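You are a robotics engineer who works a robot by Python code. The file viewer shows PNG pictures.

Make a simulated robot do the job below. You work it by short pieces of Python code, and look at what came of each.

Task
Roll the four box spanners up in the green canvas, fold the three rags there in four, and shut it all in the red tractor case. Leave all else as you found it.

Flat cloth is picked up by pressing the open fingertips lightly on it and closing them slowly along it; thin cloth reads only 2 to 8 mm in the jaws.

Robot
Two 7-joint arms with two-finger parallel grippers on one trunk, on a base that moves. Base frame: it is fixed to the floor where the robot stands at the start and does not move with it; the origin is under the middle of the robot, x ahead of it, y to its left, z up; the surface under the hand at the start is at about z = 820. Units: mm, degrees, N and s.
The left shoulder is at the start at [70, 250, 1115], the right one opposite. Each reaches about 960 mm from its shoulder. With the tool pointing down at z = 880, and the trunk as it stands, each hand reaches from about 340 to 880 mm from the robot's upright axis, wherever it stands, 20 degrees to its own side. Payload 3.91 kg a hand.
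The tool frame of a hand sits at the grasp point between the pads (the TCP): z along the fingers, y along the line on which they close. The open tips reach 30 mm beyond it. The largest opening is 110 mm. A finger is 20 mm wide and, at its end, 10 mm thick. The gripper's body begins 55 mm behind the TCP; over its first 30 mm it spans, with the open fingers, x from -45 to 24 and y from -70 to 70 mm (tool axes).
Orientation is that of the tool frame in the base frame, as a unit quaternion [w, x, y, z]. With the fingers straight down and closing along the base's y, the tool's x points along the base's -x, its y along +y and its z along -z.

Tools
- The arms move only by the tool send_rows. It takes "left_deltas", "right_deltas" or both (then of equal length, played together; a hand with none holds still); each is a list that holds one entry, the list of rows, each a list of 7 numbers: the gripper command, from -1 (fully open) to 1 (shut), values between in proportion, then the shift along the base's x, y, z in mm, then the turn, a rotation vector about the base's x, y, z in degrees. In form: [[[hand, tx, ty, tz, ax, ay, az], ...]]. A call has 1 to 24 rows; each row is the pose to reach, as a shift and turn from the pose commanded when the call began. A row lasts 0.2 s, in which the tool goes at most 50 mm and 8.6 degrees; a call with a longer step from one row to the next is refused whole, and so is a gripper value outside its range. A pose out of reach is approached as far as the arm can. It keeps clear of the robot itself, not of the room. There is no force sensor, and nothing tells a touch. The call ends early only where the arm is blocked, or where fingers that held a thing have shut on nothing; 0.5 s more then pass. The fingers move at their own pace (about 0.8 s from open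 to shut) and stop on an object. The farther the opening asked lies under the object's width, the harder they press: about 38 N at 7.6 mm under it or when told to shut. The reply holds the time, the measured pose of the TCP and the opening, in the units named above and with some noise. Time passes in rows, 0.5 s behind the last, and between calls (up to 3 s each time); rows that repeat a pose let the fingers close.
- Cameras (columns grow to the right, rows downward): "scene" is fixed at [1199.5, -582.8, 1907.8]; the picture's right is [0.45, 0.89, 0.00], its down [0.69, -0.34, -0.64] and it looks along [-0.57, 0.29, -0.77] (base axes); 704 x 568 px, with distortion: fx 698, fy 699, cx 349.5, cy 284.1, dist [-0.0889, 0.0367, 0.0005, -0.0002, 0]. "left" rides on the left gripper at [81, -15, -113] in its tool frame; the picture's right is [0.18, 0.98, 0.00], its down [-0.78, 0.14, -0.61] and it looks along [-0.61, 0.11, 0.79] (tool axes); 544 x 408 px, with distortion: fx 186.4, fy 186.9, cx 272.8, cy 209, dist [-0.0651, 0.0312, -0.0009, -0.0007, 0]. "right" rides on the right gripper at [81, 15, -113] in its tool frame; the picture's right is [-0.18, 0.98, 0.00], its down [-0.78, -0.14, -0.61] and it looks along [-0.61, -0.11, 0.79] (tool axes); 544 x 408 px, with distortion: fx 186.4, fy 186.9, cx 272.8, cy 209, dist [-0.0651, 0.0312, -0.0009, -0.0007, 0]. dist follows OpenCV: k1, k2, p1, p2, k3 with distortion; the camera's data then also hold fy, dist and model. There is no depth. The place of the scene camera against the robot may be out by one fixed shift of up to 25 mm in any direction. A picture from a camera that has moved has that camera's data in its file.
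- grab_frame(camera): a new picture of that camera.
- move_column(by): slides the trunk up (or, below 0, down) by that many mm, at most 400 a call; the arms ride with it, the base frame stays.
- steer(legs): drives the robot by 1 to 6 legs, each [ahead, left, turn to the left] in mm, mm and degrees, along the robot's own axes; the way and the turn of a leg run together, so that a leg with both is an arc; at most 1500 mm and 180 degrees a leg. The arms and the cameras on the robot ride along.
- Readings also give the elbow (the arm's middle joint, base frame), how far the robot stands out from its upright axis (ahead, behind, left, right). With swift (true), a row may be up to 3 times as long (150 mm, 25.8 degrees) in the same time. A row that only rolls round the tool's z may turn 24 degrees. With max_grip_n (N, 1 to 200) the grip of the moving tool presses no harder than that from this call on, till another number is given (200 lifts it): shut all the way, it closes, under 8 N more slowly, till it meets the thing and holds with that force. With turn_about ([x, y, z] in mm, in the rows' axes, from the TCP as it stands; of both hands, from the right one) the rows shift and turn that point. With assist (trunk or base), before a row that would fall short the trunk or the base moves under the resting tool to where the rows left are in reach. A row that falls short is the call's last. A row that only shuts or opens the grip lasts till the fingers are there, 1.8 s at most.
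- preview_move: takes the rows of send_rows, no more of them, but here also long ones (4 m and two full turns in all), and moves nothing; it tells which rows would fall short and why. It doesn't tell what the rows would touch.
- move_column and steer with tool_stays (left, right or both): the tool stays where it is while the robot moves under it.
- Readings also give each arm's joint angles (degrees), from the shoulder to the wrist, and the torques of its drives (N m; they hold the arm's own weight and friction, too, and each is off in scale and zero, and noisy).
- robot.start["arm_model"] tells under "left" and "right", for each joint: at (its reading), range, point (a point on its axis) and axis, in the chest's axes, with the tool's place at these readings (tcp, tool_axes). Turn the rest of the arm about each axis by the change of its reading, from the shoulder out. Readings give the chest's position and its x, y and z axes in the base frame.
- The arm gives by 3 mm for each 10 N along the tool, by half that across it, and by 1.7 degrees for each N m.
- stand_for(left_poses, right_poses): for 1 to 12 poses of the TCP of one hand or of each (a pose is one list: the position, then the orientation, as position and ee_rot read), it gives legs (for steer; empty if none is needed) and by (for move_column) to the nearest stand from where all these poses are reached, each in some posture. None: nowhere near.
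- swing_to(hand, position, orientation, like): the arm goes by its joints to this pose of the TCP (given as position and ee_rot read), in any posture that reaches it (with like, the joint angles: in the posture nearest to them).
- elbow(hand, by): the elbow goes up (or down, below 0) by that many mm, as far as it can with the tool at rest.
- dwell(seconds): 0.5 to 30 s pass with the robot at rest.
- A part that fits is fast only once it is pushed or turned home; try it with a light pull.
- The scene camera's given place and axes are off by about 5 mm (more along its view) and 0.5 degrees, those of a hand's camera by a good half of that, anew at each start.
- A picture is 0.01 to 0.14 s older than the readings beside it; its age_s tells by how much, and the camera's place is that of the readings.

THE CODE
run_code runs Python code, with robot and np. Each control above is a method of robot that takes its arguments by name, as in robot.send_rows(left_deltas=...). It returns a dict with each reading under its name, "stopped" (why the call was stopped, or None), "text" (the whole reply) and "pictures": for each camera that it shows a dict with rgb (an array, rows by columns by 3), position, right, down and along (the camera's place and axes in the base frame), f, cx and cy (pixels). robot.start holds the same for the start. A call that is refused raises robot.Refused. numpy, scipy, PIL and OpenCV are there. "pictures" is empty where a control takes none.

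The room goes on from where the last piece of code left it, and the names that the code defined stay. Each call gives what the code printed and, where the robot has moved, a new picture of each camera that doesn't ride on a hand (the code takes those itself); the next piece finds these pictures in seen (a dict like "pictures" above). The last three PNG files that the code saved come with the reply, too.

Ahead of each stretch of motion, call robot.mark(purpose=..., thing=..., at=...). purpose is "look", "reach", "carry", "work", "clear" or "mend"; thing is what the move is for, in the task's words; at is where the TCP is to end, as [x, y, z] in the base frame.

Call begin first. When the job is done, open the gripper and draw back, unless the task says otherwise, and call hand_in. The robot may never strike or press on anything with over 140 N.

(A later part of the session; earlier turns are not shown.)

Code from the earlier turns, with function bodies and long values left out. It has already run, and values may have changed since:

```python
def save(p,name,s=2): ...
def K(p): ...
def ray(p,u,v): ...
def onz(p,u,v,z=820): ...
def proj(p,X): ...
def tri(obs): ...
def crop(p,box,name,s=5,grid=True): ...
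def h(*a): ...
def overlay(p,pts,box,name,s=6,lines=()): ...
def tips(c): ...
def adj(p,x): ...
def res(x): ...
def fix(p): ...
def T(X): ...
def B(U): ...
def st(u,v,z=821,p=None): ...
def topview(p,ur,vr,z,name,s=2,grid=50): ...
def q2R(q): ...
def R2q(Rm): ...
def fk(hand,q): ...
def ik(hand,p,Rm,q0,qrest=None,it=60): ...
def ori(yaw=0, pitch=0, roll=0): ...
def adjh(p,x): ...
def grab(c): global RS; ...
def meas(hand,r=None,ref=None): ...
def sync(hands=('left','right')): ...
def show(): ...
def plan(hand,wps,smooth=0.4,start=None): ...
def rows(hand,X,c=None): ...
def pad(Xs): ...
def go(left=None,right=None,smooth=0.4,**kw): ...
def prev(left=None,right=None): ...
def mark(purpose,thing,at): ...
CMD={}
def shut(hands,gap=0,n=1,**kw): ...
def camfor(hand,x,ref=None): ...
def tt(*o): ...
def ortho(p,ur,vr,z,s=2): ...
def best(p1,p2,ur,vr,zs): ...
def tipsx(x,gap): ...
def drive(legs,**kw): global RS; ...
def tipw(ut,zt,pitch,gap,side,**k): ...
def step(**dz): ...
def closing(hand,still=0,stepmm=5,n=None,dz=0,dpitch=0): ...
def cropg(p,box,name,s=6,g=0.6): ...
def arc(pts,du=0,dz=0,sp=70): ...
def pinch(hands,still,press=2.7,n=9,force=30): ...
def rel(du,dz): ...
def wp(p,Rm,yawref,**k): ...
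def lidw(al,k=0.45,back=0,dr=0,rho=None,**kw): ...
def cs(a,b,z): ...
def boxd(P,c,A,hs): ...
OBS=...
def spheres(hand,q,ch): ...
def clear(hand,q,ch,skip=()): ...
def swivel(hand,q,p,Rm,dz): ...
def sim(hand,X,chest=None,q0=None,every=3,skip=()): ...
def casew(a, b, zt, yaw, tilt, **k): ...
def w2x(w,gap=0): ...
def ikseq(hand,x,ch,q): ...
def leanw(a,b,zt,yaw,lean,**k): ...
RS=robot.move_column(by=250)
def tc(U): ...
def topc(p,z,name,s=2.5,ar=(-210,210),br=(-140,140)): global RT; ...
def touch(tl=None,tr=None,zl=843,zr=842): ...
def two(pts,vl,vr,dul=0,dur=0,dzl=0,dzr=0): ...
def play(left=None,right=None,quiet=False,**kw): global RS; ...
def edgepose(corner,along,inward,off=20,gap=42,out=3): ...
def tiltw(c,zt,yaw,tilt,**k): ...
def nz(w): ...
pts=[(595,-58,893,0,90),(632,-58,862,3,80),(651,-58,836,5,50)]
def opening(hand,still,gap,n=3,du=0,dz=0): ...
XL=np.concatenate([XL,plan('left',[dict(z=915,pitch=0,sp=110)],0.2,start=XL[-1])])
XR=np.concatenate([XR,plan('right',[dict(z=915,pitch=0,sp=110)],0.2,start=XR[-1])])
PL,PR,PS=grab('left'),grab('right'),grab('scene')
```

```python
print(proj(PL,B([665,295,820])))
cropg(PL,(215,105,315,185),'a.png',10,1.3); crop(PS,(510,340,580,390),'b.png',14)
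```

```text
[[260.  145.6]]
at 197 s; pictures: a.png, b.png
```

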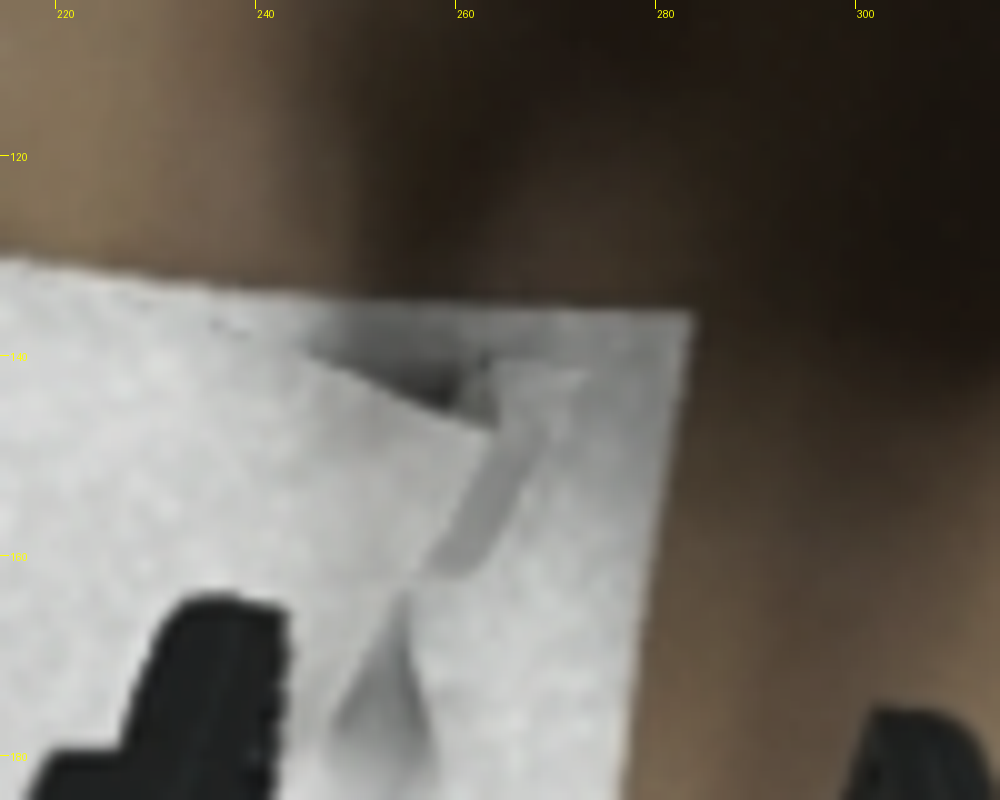

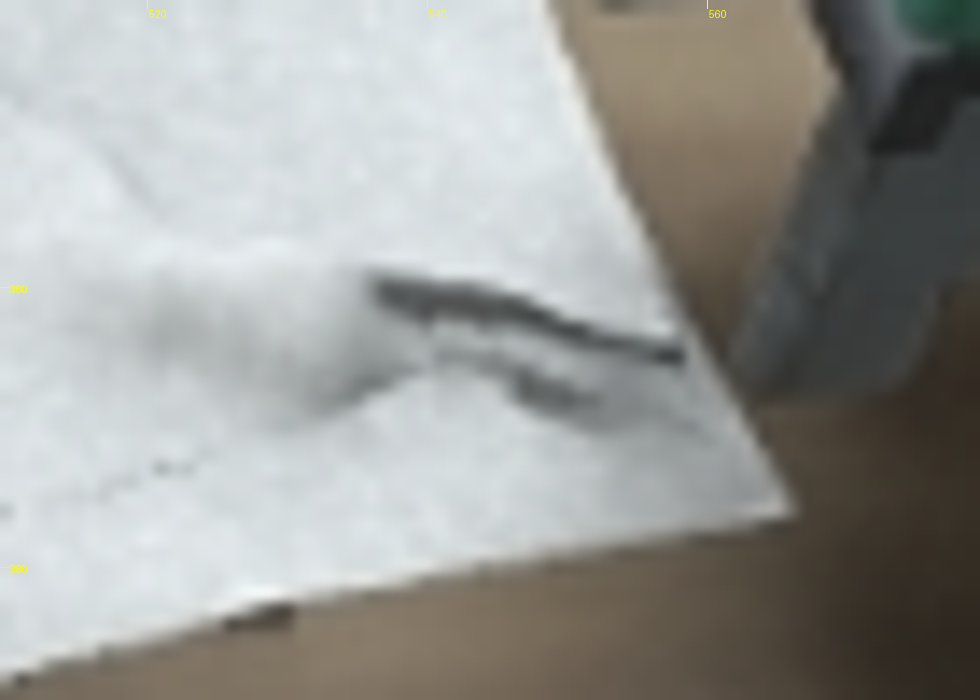

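```python
c,yw=edgepose((629,302.5),(1,0),(0,-1),off=0,gap=43,out=3); print(c,yw)
XL=plan('left',[dict(tiltw((640,288),880,-40,1),gap=43),dict(tiltw(c,845,0,2),gap=43)])
XR=plan('right',[dict(u=600,v=20,z=960,yaw=-70),dict(u=430,v=-90,z=1020,yaw=0,gap=46)])
sim('left',XL,every=20); sim('right',XR,every=20)
mark('reach','white rag',XL[-1]); play(XL,XR)
PL,PS=grab('left'),grab('scene'); topview(PL,(520,760),(20,360),817,'a.png',3,grid=20); topview(PS,(520,760),(20,360),818,'b.png',3,grid=20)
```

```text
[629. 284.] 0.0
[677. 290. 915. -88.   0.  -0.] q [  80.   22. -116.   74.   89.  -59.  -33.] e 0 elb [ 476.  537. 1295.] (26, 'blue', 'wrist')
[629. 285. 875.   0.   0.  -2.] q [  76.   25. -116.   80.   82.  -55.   61.] e 0 elb [ 464.  552. 1270.] (85, 'blue', 'wrist')
worst (26, 'blue', 'wrist', 0)
[672.  68. 920. -88.   0.   0.] q [  80.   17. -115.   73.  -91.   60.  -34.] e 0 elb [ 487. -196. 1293.] (30, 'yellow', 'wrist')
[ 430.  -90. 1020.    0.    0.    0.] q [ 100.   51. -132.  130. -109.   60.  -98.] e 0 elb [ 365. -401. 1401.] (135, 'wallL', 'body')
worst (30, 'yellow', 'wrist', 0)
14 rows
left meas [629.  283.6 875.4   0.1   0.2  -2.   44.4] cmd [629. 285. 875.   0.   0.  -2.  43.] 
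   q [76.1, 25.0, -116.0, 80.8, 82.2, -55.2, 61.0] elbow [ 461.7  553.1 1272.2] tq [22.61, 2.0, 8.06, 0.33, 0.08, -0.07, 0.04]
right meas [ 430.8  -90.7 1019.2   -0.2    0.1    0.3   46.9] cmd [ 430.  -90. 1020.    0.    0.    0.   46.] 
   q [92.8, 54.6, -123.5, 130.4, -110.3, 65.3, -100.2] elbow [ 347.7 -415.8 1370. ] tq [17.2, 0.73, 7.7, 2.71, 0.01, -0.1, -0.03]
t 201.4 chest [  38.8  150.5 1369.3] base [81.6, 131.1, -19.0]
at 201 s; pictures: scene, a.png, b.png
```

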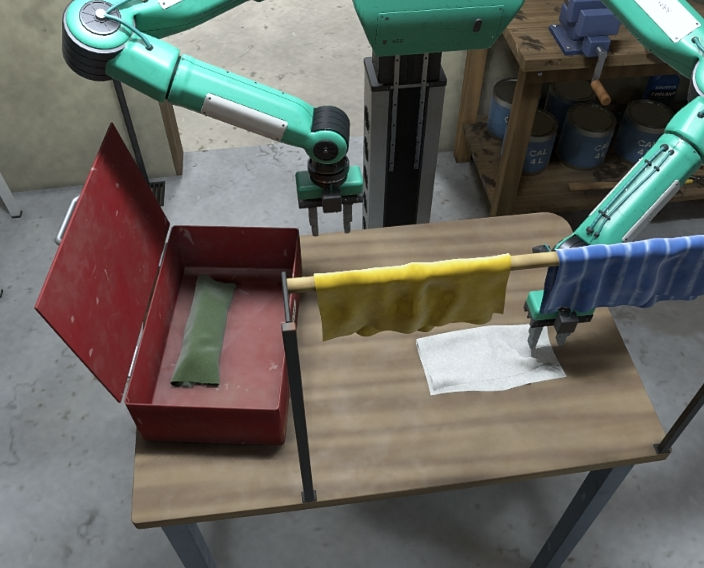

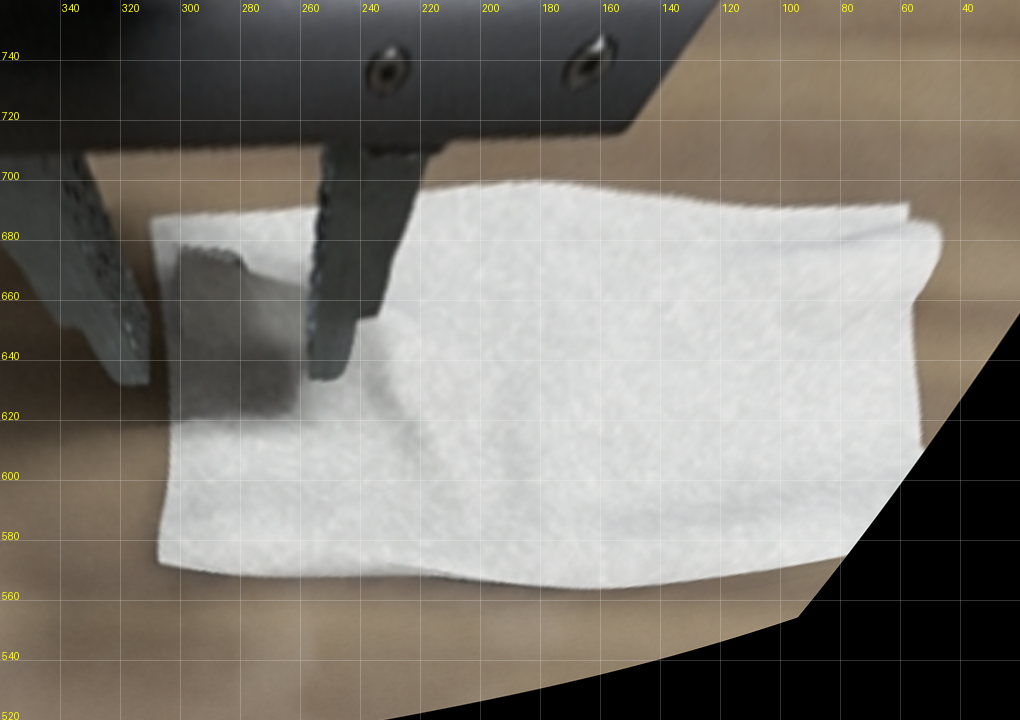

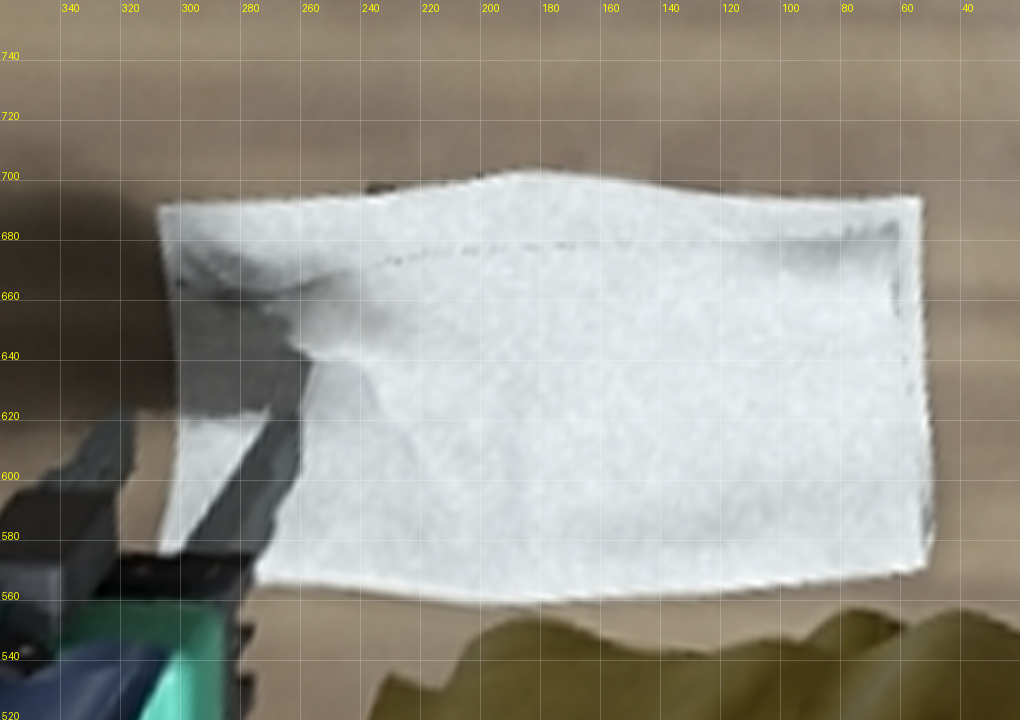

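```python
mark('work','white rag',[629,270,845])
lag=touch(dict(u=629,v=287.5),None,zl=843.5)
if lag['left']>1.8:
    pinch(['left'],-1,press=2.5,n=9)
    PL,PS=grab('left'),grab('scene'); cropg(PL,(150,60,400,240),'a.png',4,1); crop(PS,(400,300,600,420),'b.png',5)
```

```text
lag {'left': np.float64(3.7)} [array([629.5, 286.7, 847.2,   0.1,   0.1,  -2. ,  44.4])]
9 rows
left meas [629.8 267.1 847.6   0.4  -0.1  -2.2   2.9] cmd [629.  267.3 844.7   0.    0.   -2.    0. ] 
   q [72.7, 22.0, -115.2, 76.4, 80.6, -54.0, 61.2] elbow [ 462.2  533.2 1249.1] tq [19.02, 0.7, 6.54, 0.68, 0.16, 0.24, 0.0]
right meas [ 430.2  -90.5 1019.6   -0.2    0.1    0.3   46.9] cmd [ 430.  -90. 1020.    0.    0.    0.   46.] 
   q [92.9, 54.6, -123.5, 130.4, -110.2, 65.3, -100.3] elbow [ 347.9 -415.8 1371. ] tq [17.11, 0.39, 7.35, 2.41, -0.07, -0.19, 0.02]
t 204.8 chest [  37.9  150.3 1369. ] base [81.6, 131.1, -19.0]
at 205 s; pictures: scene, a.png, b.png
```

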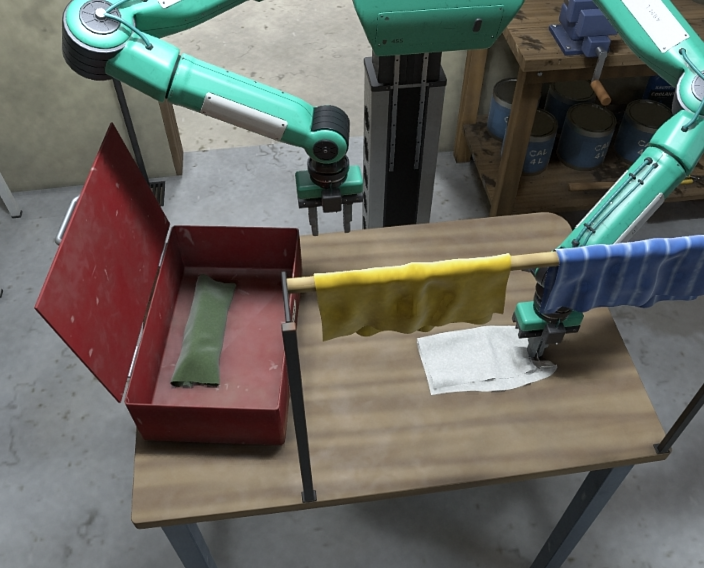

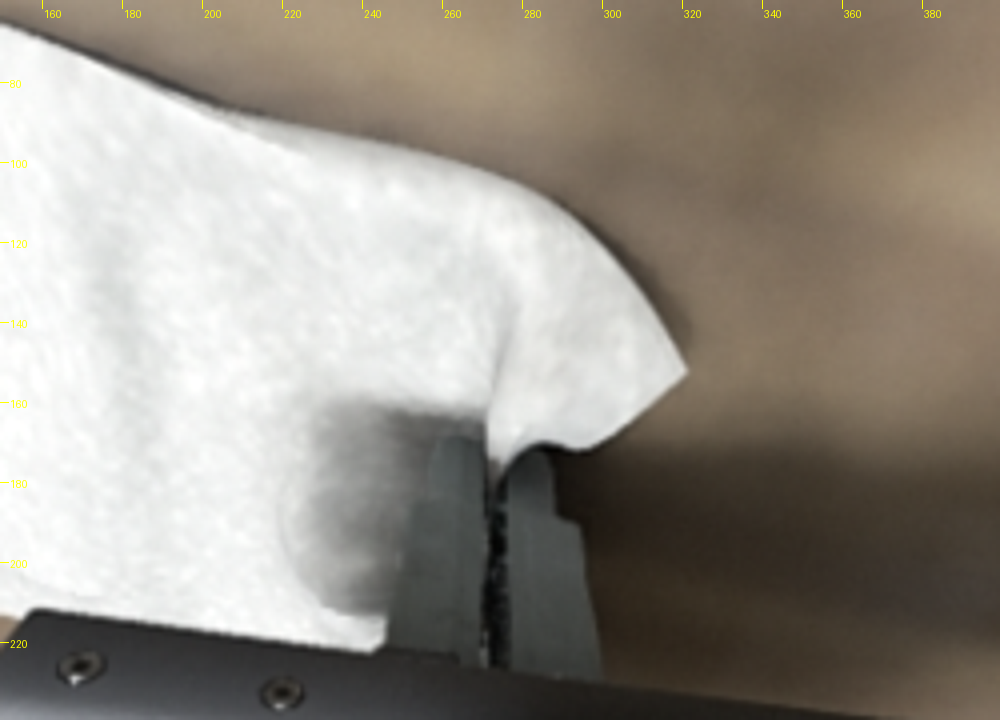

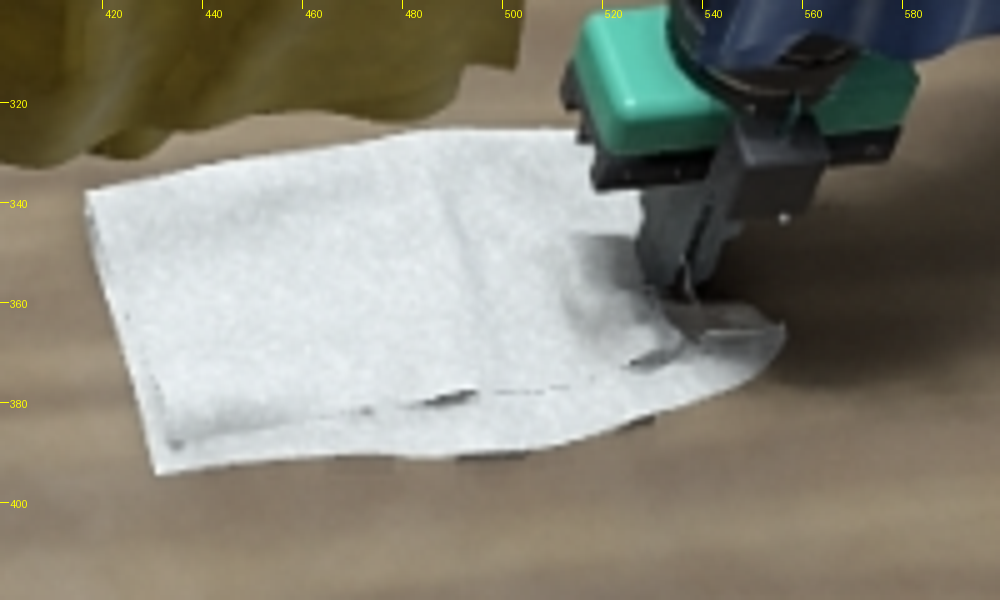

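```python
XL=plan('left',[dict(tiltw((629,262),832,0,0),sp=50),dict(tiltw((629,235),870,0,-6),sp=70)])
play(XL)
PL,PS,PR=grab('left'),grab('scene'),grab('right'); cropg(PL,(150,60,400,240),'a.png',4,1); crop(PS,(400,300,600,420),'b.png',5); save(PR,'right.png')
```

```text
8 rows
left meas [628.9 231.8 899.9   0.3   0.3   5.8   2.7] cmd [629.  231.9 899.8   0.    0.    6.    0. ] 
   q [78.7, 16.6, -116.6, 79.1, 81.4, -64.3, 68.4] elbow [ 483.7  497.4 1284.1] tq [23.43, 0.65, 8.28, -0.72, 0.14, -0.3, 0.0]
right meas [ 430.7  -90.9 1019.5   -0.2    0.1    0.3   46.9] cmd [ 430.  -90. 1020.    0.    0.    0.   46.] 
   q [92.9, 54.6, -123.5, 130.5, -110.2, 65.3, -100.2] elbow [ 346.8 -416.  1370.7] tq [16.84, 0.42, 7.32, 2.55, -0.09, -0.19, 0.02]
t 207.5 chest [  38.7  149.8 1369. ] base [81.6, 131.1, -19.0]
at 207 s; pictures: scene, a.png, b.png, right.png
```

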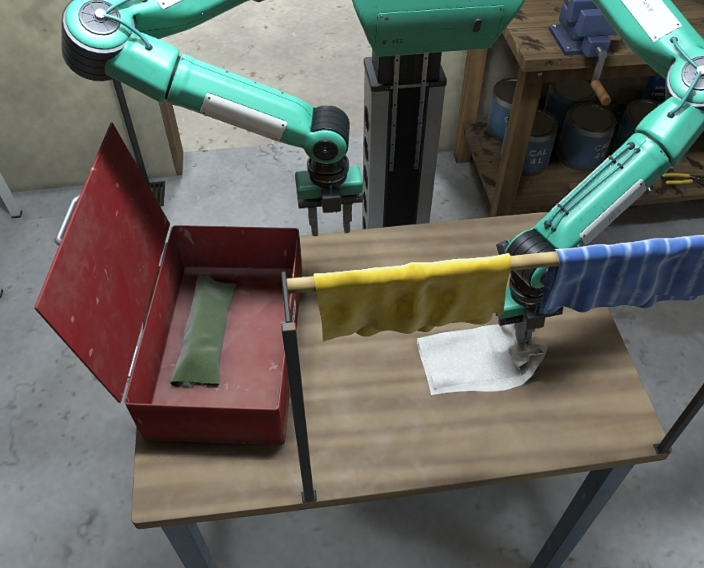

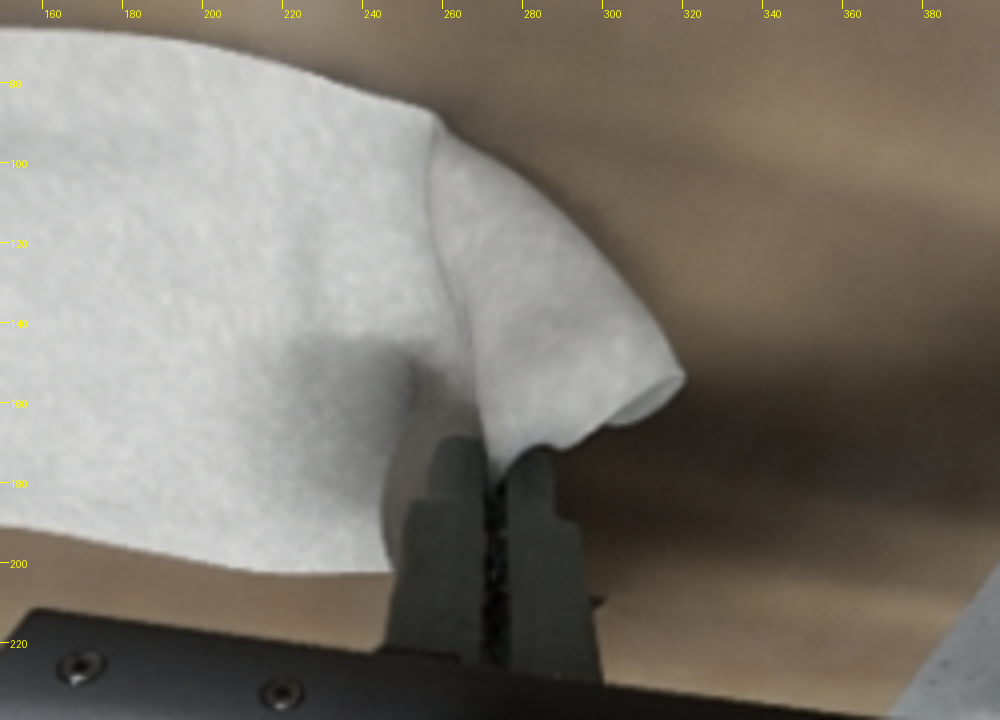

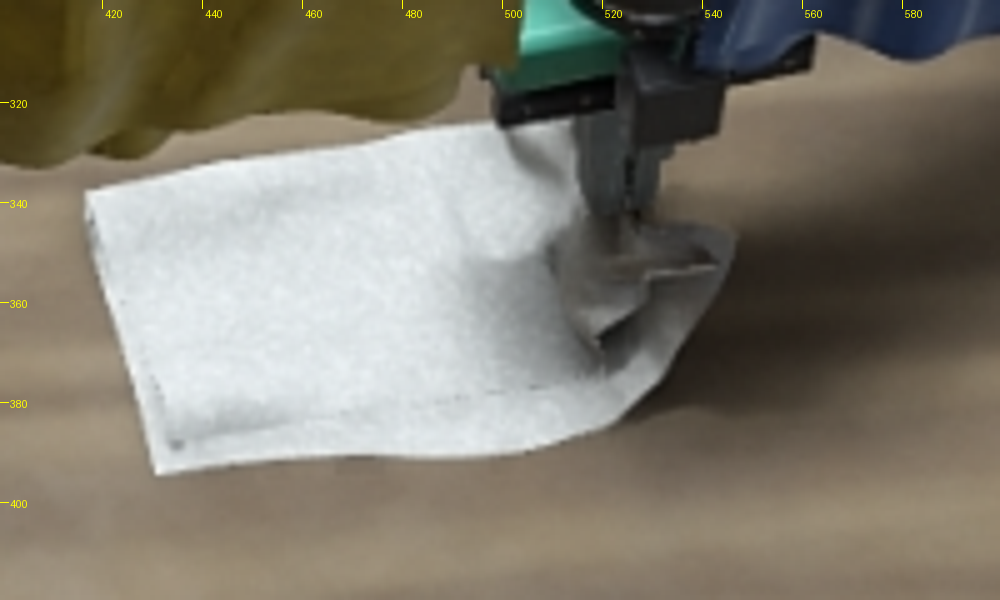

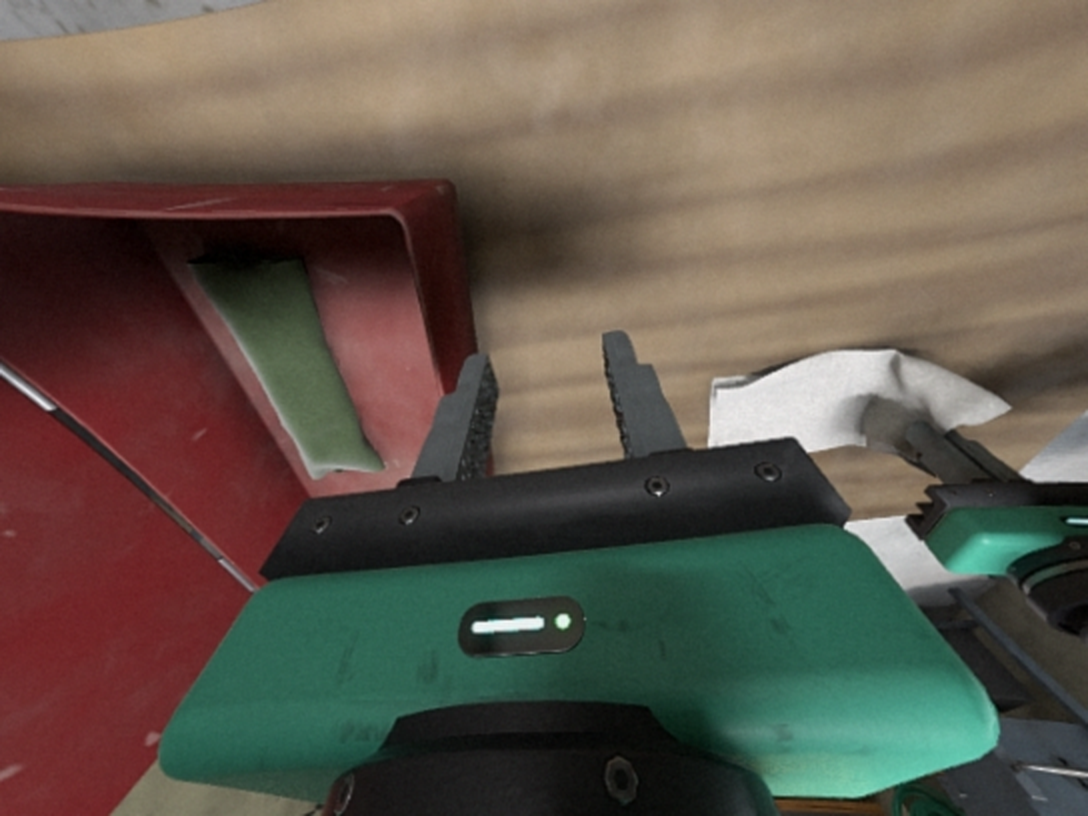

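```python
XL=plan('left',[dict(tiltw((625,170),950,0,0),sp=100),dict(tiltw((610,110),1065,-10,0),sp=110)])
XR=plan('right',[dict(u=400,v=-170,z=1200,yaw=-20),dict(u=380,v=-400,z=1300,yaw=-45)])
sim('left',XL,every=6); sim('right',XR,every=4); prev(XL,XR)
mark('carry','white rag',XL[-1]); play(XL,XR)
PL,PS=grab('left'),grab('scene'); save(PL,'left.png'); crop(PS,(380,200,600,400),'b.png',5)
```

```text
[629. 229. 904.   0.   0.   6.] q [  78.   16. -116.   78.   82.  -64.   68.] e 0 elb [ 485.  493. 1284.] (76, 'blue', 'wrist')
[623. 161. 998.  -2.   0.   0.] q [  85.   14. -110.   84.   87.  -68.   70.] e 0 elb [ 495.  479. 1327.] (77, 'blue', 'wrist')
[ 610.  110. 1095.  -10.    0.    0.] q [  92.   10. -105.   86.   93.  -75.   66.] e 0 elb [ 502.  452. 1378.] (91, 'yellow', 'wrist')
[ 610.  110. 1095.  -10.    0.    0.] q [  92.   10. -105.   86.   93.  -75.   66.] e 0 elb [ 502.  452. 1378.] (91, 'yellow', 'wrist')
worst (73, 'blue', 'wrist', 2)
[ 428.  -95. 1030.   -1.    0.    0.] q [  94.   56. -123.  131. -109.   66. -100.] e 0 elb [ 344. -420. 1376.] (119, 'lid', 'elbow')
[ 404. -162. 1178.  -18.    0.    0.] q [ 113.   75. -116.  139.  -89.   83.  -99.] e 0 elb [ 219. -481. 1411.] (173, 'lid', 'elbow')
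[ 388. -310. 1261.  -35.    0.    0.] q [ 125.   97. -108.  130.  -82.  105. -110.] e 0 elb [  86. -499. 1349.] (161, 'lid', 'body')
[ 380. -400. 1300.  -45.    0.    0.] q [ 122.  101.  -97.  119.  -83.  114. -115.] e 1 elb [  56. -495. 1337.] (173, 'lid', 'body')
worst (119, 'lid', 'elbow', 0)
every row is in reach
14 rows
left meas [ 610.3  109.6 1094.6   -9.6    0.2    0.1    2.7] cmd [ 610.  110. 1095.  -10.    0.    0.    0.] 
   q [92.8, 10.4, -106.0, 87.1, 93.7, -74.6, 66.3] elbow [ 500.5  453.4 1384.1] tq [23.16, 2.24, 9.69, -1.9, -0.05, -0.14, 0.04]
right meas [ 381.1 -401.2 1298.7  -44.9    0.1    0.4   46.9] cmd [ 380. -400. 1300.  -45.    0.    0.   46.] 
   q [123.8, 101.2, -98.5, 119.3, -82.8, 114.5, -115.1] elbow [  54.9 -495.4 1335.1] tq [5.24, -9.47, 8.51, -0.92, -0.15, -0.19, -0.02]
t 210.6 chest [  37.3  148.7 1369.3] base [81.6, 131.1, -19.0]
at 212 s; pictures: scene, left.png, b.png
```

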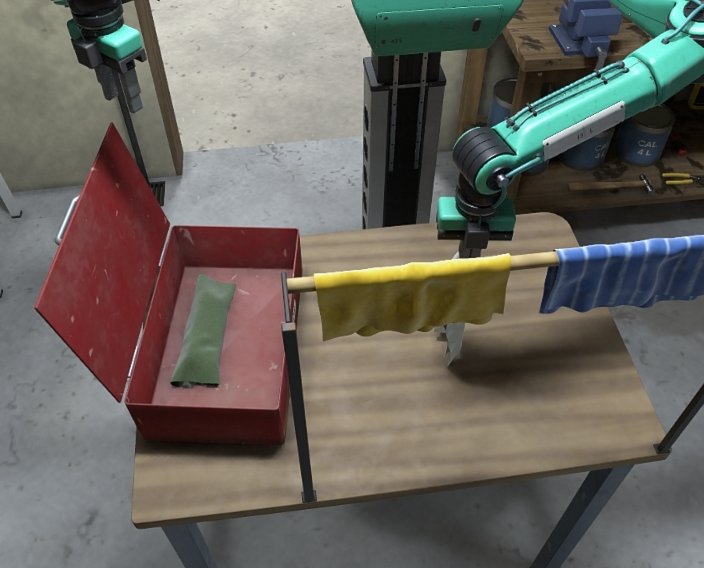

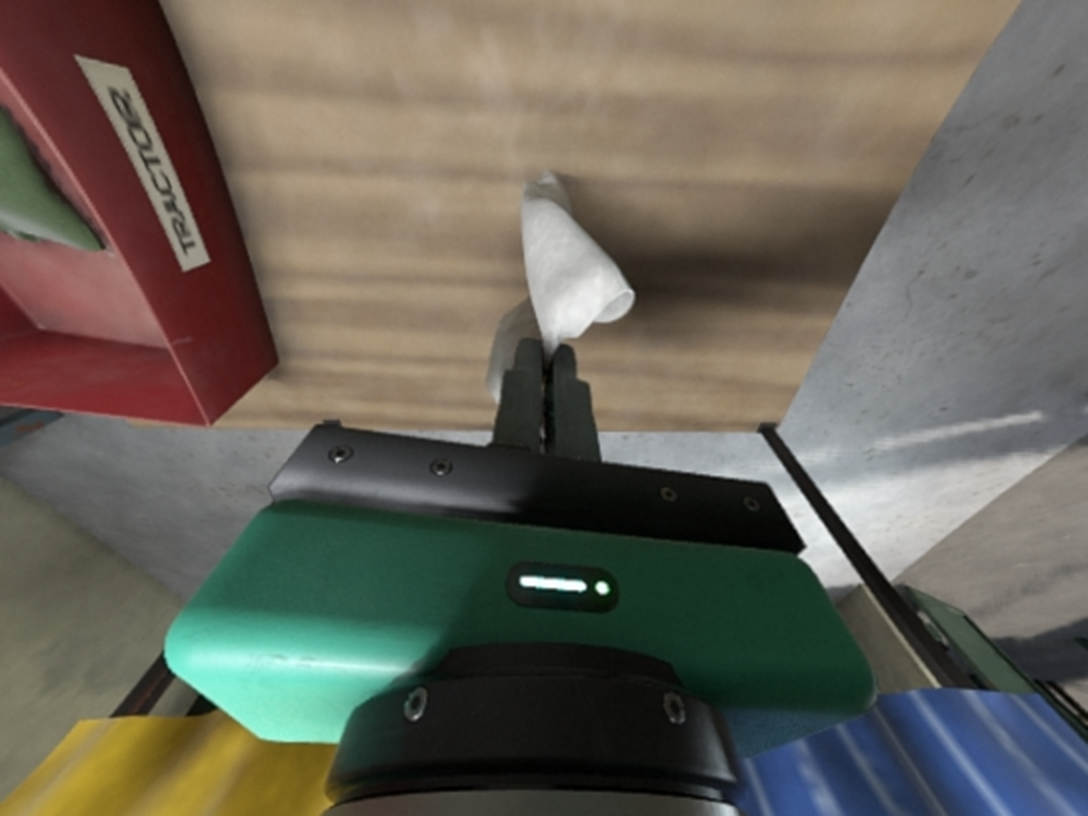

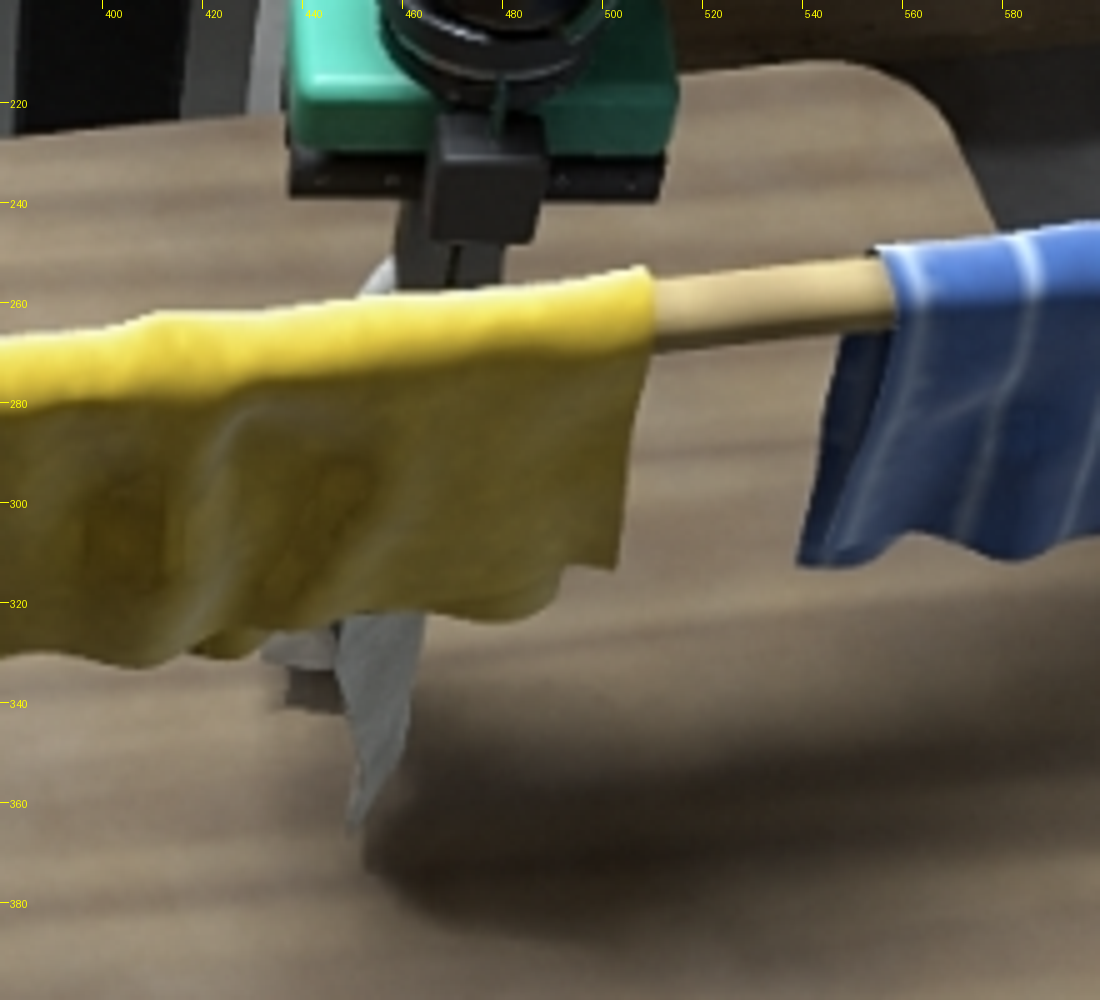

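```python
show()
ps=grab('scene'); pl=grab('left'); pr=grab('right')
save(ps,'s.png'); save(pl,'l.png'); save(pr,'r.png')
import inspect
```

```text
left meas [ 610.3  109.6 1094.6   -9.6    0.2    0.1    2.7] cmd [ 610.  110. 1095.  -10.    0.    0.    0.] 
   q [92.8, 10.4, -106.0, 87.1, 93.7, -74.6, 66.3] elbow [ 500.5  453.4 1384.1] tq [23.16, 2.24, 9.69, -1.9, -0.05, -0.14, 0.04]
right meas [ 381.1 -401.2 1298.7  -44.9    0.1    0.4   46.9] cmd [ 380. -400. 1300.  -45.    0.    0.   46.] 
   q [123.8, 101.2, -98.5, 119.3, -82.8, 114.5, -115.1] elbow [  54.9 -495.4 1335.1] tq [5.24, -9.47, 8.51, -0.92, -0.15, -0.19, -0.02]
t 210.6 chest [  37.3  148.7 1369.3] base [81.6, 131.1, -19.0]
at 213 s; pictures: s.png, l.png, r.png
```

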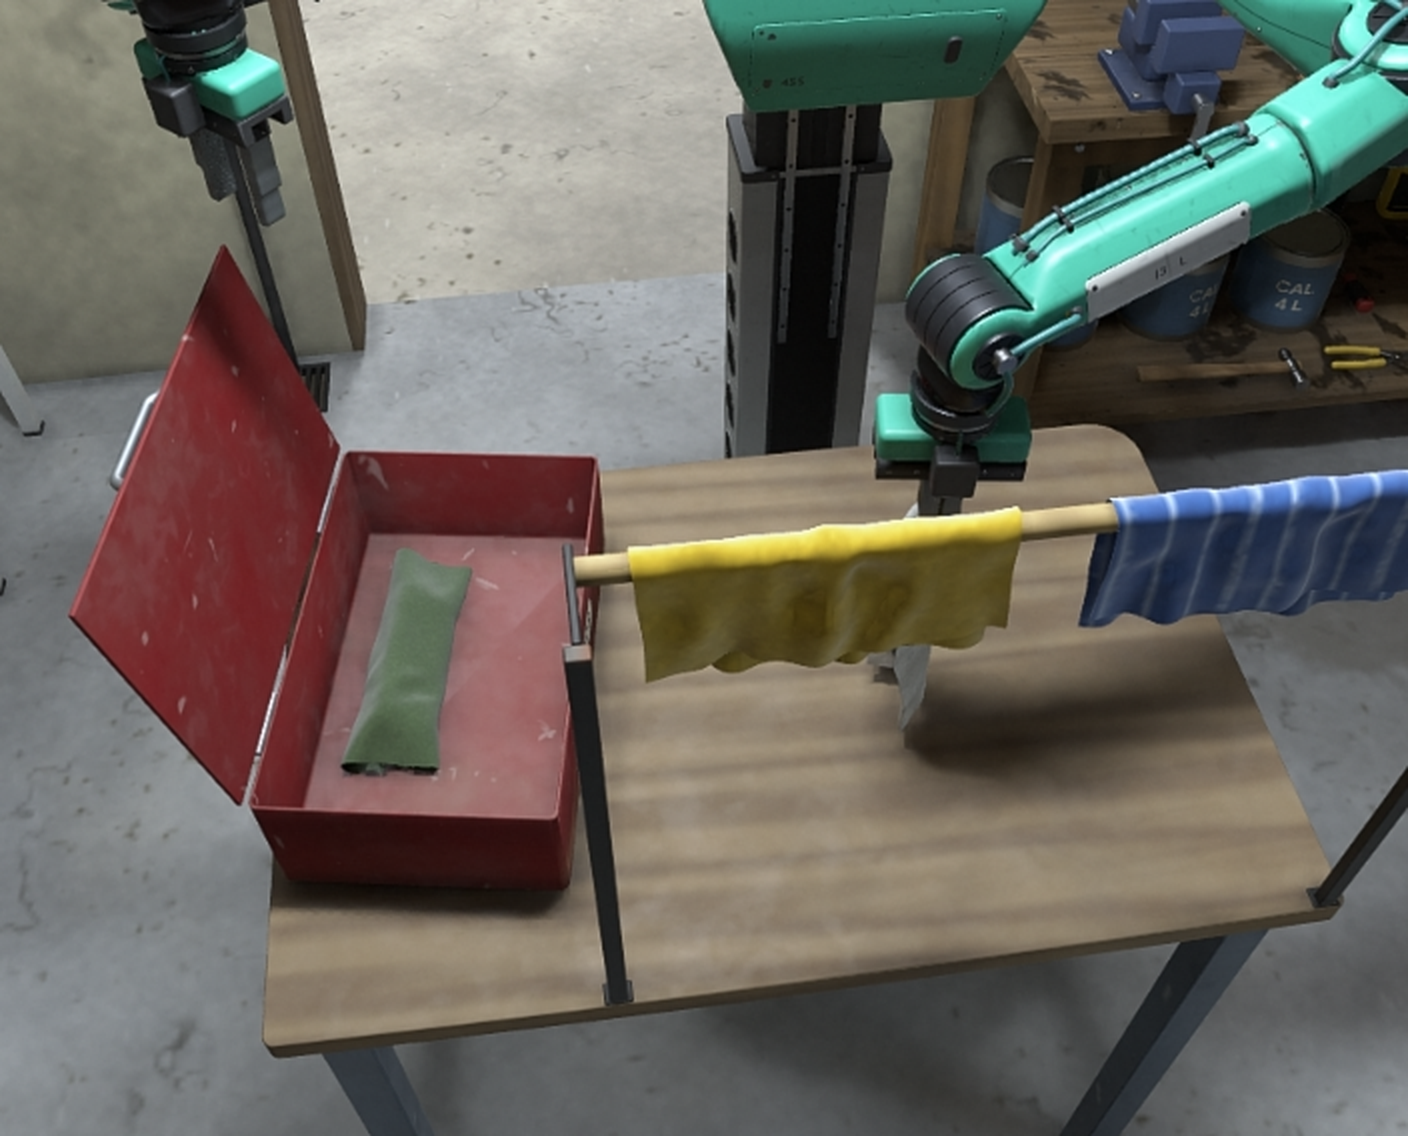

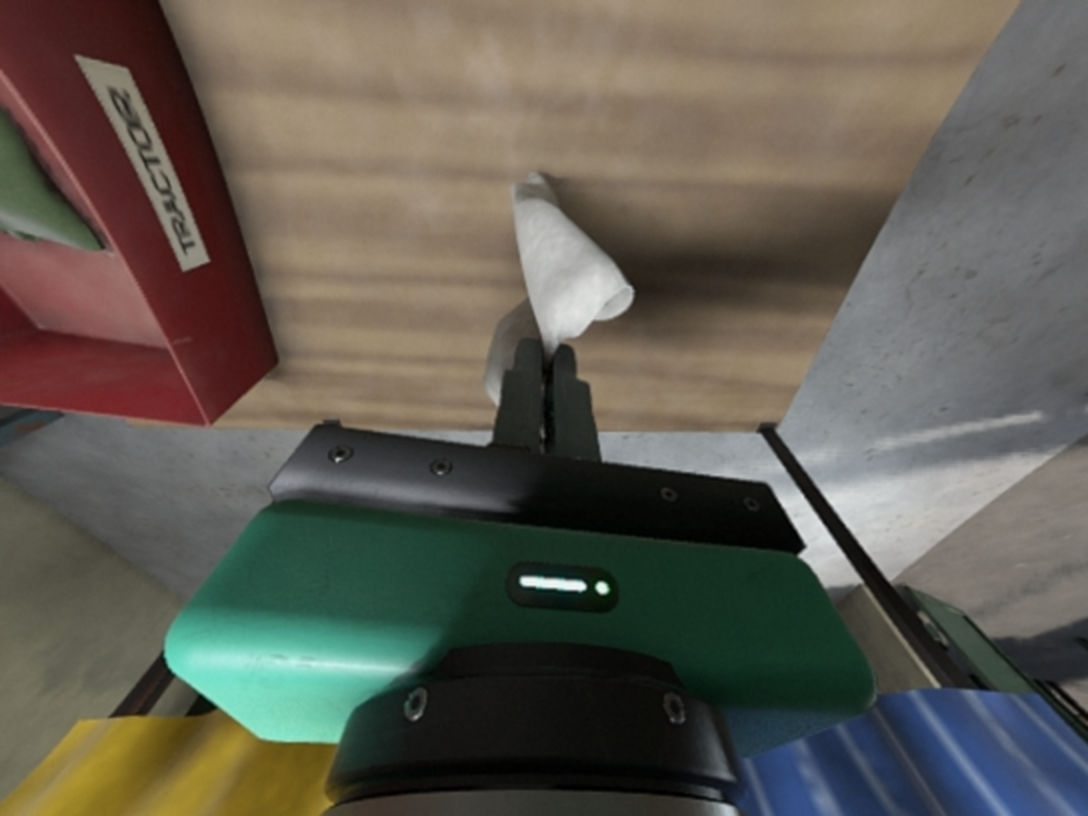

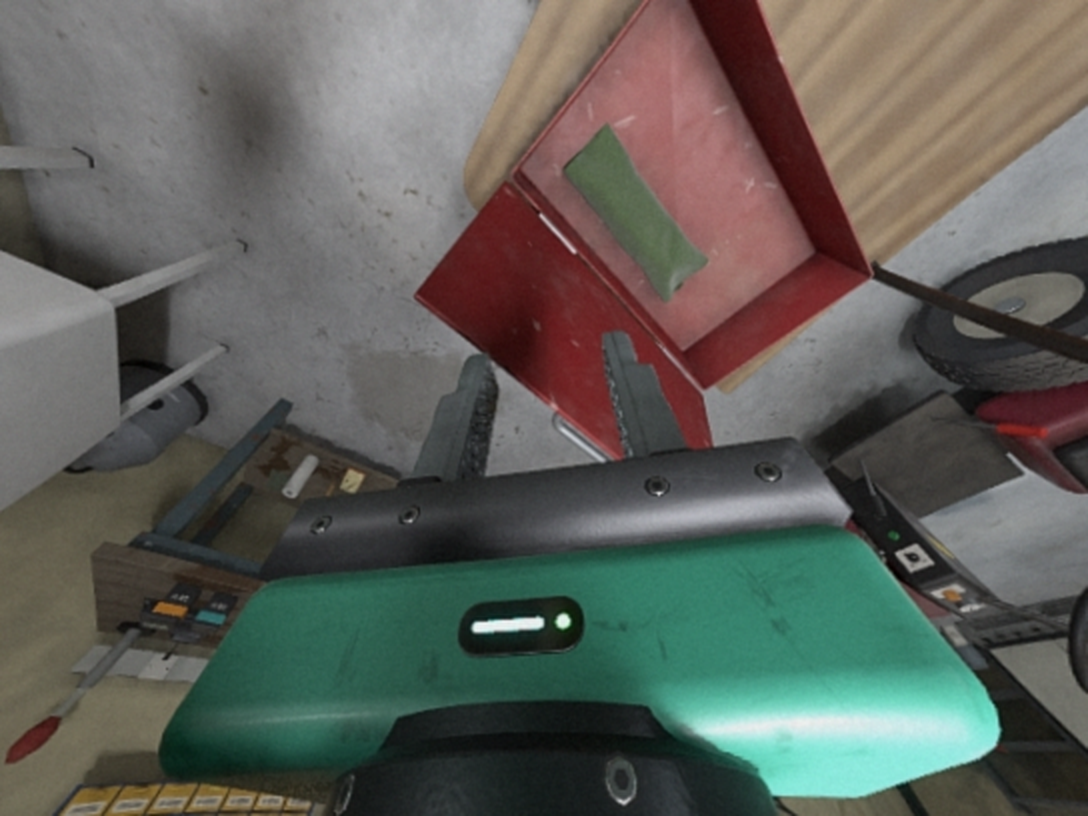

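```python
YW=-99.8
def laypath(b=40):
    W=[casew(-52,b,1180,YW,0,sp=220),casew(-52,b,1040,YW,0,sp=150),casew(-120,b,975,YW,0,sp=100),casew(-180,b,905,YW,0,sp=100),casew(-120,b,880,YW,0,sp=100),casew(-75,b,838,YW,0,sp=100)]
    return W
for dv in (-80,-130):
    st0=CMD['left'].copy(); st0[1]+=dv
    X=plan('left',[dict(u=560,v=st0[1]-60,z=1200,yaw=-50)]+laypath(),start=st0)
    ch=T(RS['chest position'])+np.array([0,dv,0])
    print(dv); sim('left',X,chest=ch,every=4)
print(OBS.keys())
cropg(ps,(400,230,500,390),'c.png',7)
```

```text
-80
[ 607.   27. 1100.  -12.    0.    0.] q [  93.   10. -106.   87.   94.  -75.   64.] e 0 elb [ 500.  369. 1385.] (94, 'yellow', 'wrist')
[ 571.  -17. 1177.  -41.    0.    0.] q [  98.    6. -100.   89.   98.  -81.   41.] e 0 elb [ 499.  342. 1423.] (136, 'yellow', 'body')
[ 532. -129. 1204.  -72.    0.    0.] q [ 98.  -9. -96.  79. 100. -85.  14.] e 0 elb [ 491.  238. 1427.] (169, 'yellow', 'body')
[ 498. -248. 1193.  -99.    0.    0.] q [ 93. -22. -92.  59.  95. -89. -13.] e 63 elb [ 466.  152. 1392.] (166, 'yellow', 'body')
[ 495. -250. 1078. -100.    0.    0.] q [ 77. -22. -93.  57.  79. -87. -15.] e 73 elb [ 458.  151. 1291.] (165, 'yellow', 'wrist')
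[ 443. -241. 1017. -100.    0.    0.] q [ 66. -22. -92.  64.  67. -88. -10.] e 48 elb [ 435.  151. 1222.] (121, 'wallL', 'body')
[ 391. -232.  958. -100.    0.    0.] q [ 54. -22. -92.  68.  56. -89.  -7.] e 28 elb [ 399.  151. 1159.] (61, 'wallN', 'body')
[ 417. -237.  916. -100.    0.    0.] q [ 50. -22. -90.  59.  51. -86. -14.] e 48 elb [ 382.  151. 1137.] (22, 'wallL', 'body')
[ 472. -246.  870. -100.    0.    0.] q [ 50. -22. -90.  41.  51. -78. -25.] e 123 elb [ 381.  151. 1136.] (-30, 'wallL', 'flange')
[ 475. -247.  868. -100.    0.    0.] q [ 50. -22. -90.  40.  52. -78. -25.] e 128 elb [ 381.  151. 1136.] (-30, 'wallL', 'flange')
worst (-30, 'wallL', 'flange', 32)
-130
[ 607.  -23. 1100.  -12.    0.    0.] q [  93.   10. -106.   87.   94.  -75.   64.] e 0 elb [ 500.  319. 1385.] (94, 'yellow', 'wrist')
[ 571.  -67. 1177.  -41.    0.    0.] q [  98.    6. -100.   89.   98.  -81.   41.] e 0 elb [ 499.  292. 1423.] (136, 'yellow', 'body')
[ 532. -157. 1204.  -72.    0.    0.] q [ 99.  -6. -96.  83. 100. -84.  15.] e 0 elb [ 495.  210. 1429.] (170, 'yellow', 'body')
[ 498. -249. 1193.  -99.    0.    0.] q [ 97. -19. -95.  70.  99. -85. -10.] e 0 elb [ 472.  120. 1412.] (193, 'lid', 'box')
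[ 495. -250. 1078. -100.    0.    0.] q [  87.  -21. -104.   69.   93.  -77.  -11.] e 0 elb [ 470.  110. 1349.] (161, 'lid', 'box')
[ 443. -241. 1017. -100.    0.    0.] q [  83.  -21. -109.   75.   88.  -72.   -3.] e 0 elb [ 467.  111. 1320.] (136, 'wallN', 'body')
[ 391. -232.  958. -100.    0.    0.] q [  78.  -22. -115.   79.   83.  -68.    5.] e 0 elb [ 458.  104. 1288.] (74, 'wallN', 'box')
[ 417. -237.  916. -100.    0.    0.] q [  72.  -22. -116.   71.   80.  -68.   -1.] e 0 elb [ 447.  103. 1250.] (31, 'wallN', 'body')
[ 472. -246.  870. -100.    0.    0.] q [  60.  -22. -106.   53.   70.  -71.  -16.] e 10 elb [ 416.  102. 1185.] (27, 'wallL', 'cam')
[ 475. -247.  868. -100.    0.    0.] q [  58.  -22. -104.   52.   67.  -72.  -18.] e 9 elb [ 411.  102. 1176.] (25, 'wallL', 'cam')
worst (25, 'wallL', 'cam', 33)
dict_keys(['lid', 'wallL', 'wallR', 'wallF', 'wallN', 'rod', 'yellow', 'blue', 'postR', 'postL', 'brR', 'brL'])
at 213 s; pictures: c.png
```

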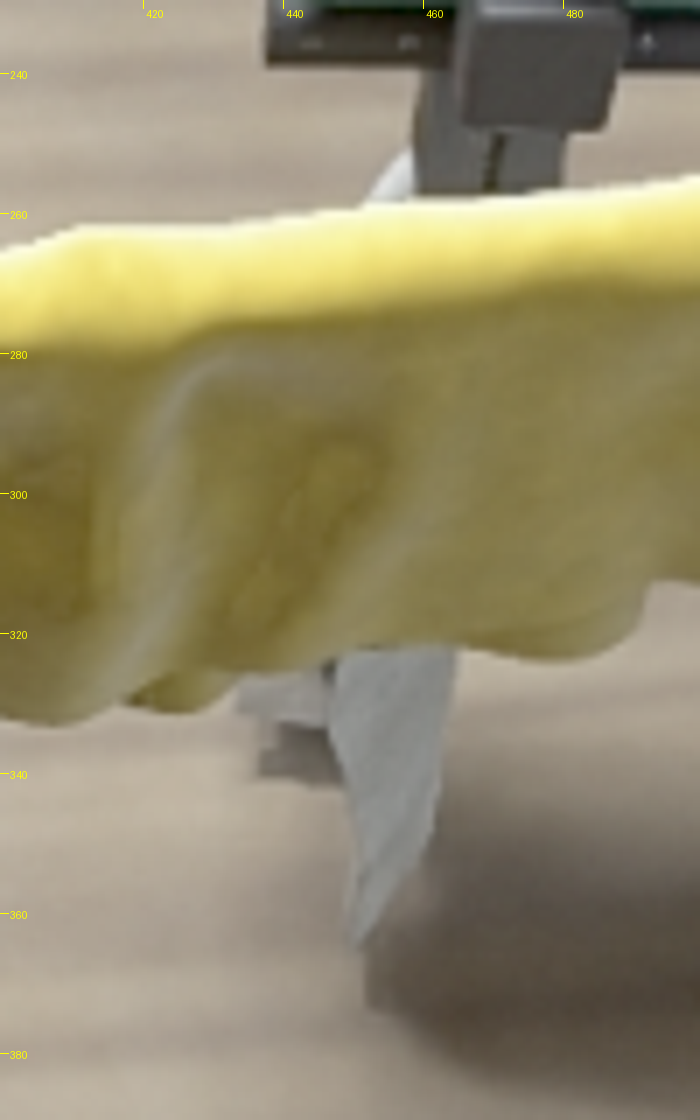

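```python
dv=-170
st0=CMD['left'].copy(); st0[1]+=dv
W0=[dict(u=560,v=st0[1]-30,z=1205,yaw=-50),casew(-52,40,1180,YW,0,sp=200)]
X=plan('left',W0+laypath()[1:],start=st0)
ch=T(RS['chest position'])+np.array([0,dv,0])
sim('left',X,chest=ch,every=4)
print(st(17,215,0))
mark('carry','white rag',cs(-52,40,1210))
drive([[0,dv,0]])
show()
```

```text
[ 607.  -62. 1101.  -12.    0.    0.] q [  93.   10. -106.   87.   94.  -75.   64.] e 0 elb [ 500.  280. 1385.] (94, 'yellow', 'wrist')
[ 571.  -83. 1181.  -41.    0.    0.] q [  99.    9. -100.   92.   98.  -81.   40.] e 0 elb [ 497.  275. 1427.] (136, 'yellow', 'body')
[ 532. -162. 1207.  -72.    0.    0.] q [ 99.  -1. -96.  88. 100. -84.  15.] e 0 elb [ 498.  205. 1433.] (170, 'yellow', 'body')
[ 498. -249. 1193.  -99.    0.    0.] q [ 97. -13. -96.  79.  98. -84.  -8.] e 0 elb [ 485.  120. 1416.] (193, 'lid', 'box')
[ 495. -250. 1078. -100.    0.    0.] q [  88.  -15. -104.   77.   92.  -77.   -8.] e 0 elb [ 485.  110. 1354.] (161, 'lid', 'box')
[ 443. -241. 1017. -100.    0.    0.] q [  84.  -15. -109.   83.   86.  -72.   -0.] e 0 elb [ 482.  108. 1324.] (136, 'wallN', 'body')
[ 391. -232.  958. -100.    0.    0.] q [  79.  -16. -115.   87.   80.  -68.    8.] e 0 elb [ 473.   99. 1291.] (74, 'wallN', 'box')
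[ 417. -237.  916. -100.    0.    0.] q [  75.  -17. -118.   79.   80.  -65.    2.] e 0 elb [ 465.   94. 1265.] (31, 'wallN', 'body')
[ 472. -246.  870. -100.    0.    0.] q [  70.  -19. -119.   63.   82.  -63.  -10.] e 0 elb [ 449.   81. 1233.] (29, 'wallL', 'cam')
[ 475. -247.  868. -100.    0.    0.] q [  69.  -20. -119.   62.   82.  -63.  -11.] e 0 elb [ 448.   79. 1231.] (26, 'wallL', 'cam')
worst (26, 'wallL', 'cam', 33)
[ -793.1 -1212.2     0. ]
left meas [ 610.2  -58.6 1094.8   -9.8    0.2   -0.     2.7] cmd [ 610.2  -58.6 1094.8   -9.8    0.2   -0.     0. ] 
   q [92.8, 10.5, -105.9, 87.2, 93.7, -74.6, 65.9] elbow [ 499.3  285.  1383. ] tq [23.23, 2.57, 10.35, -1.37, 0.01, 0.0, -0.01]
right meas [ 383.1 -570.1 1299.3  -44.7    0.2    0.3   46.9] cmd [ 383.1 -570.1 1299.3  -44.7    0.2    0.3   46. ] 
   q [123.9, 101.1, -98.4, 119.3, -82.8, 114.6, -114.9] elbow [  57.3 -665.5 1335. ] tq [6.17, -10.37, 8.67, -0.54, -0.03, -0.12, 0.05]
t 215.6 chest [  37.7  -22.1 1369.2] base [25.1, -26.1, -18.5]
at 216 s; pictures: scene
```

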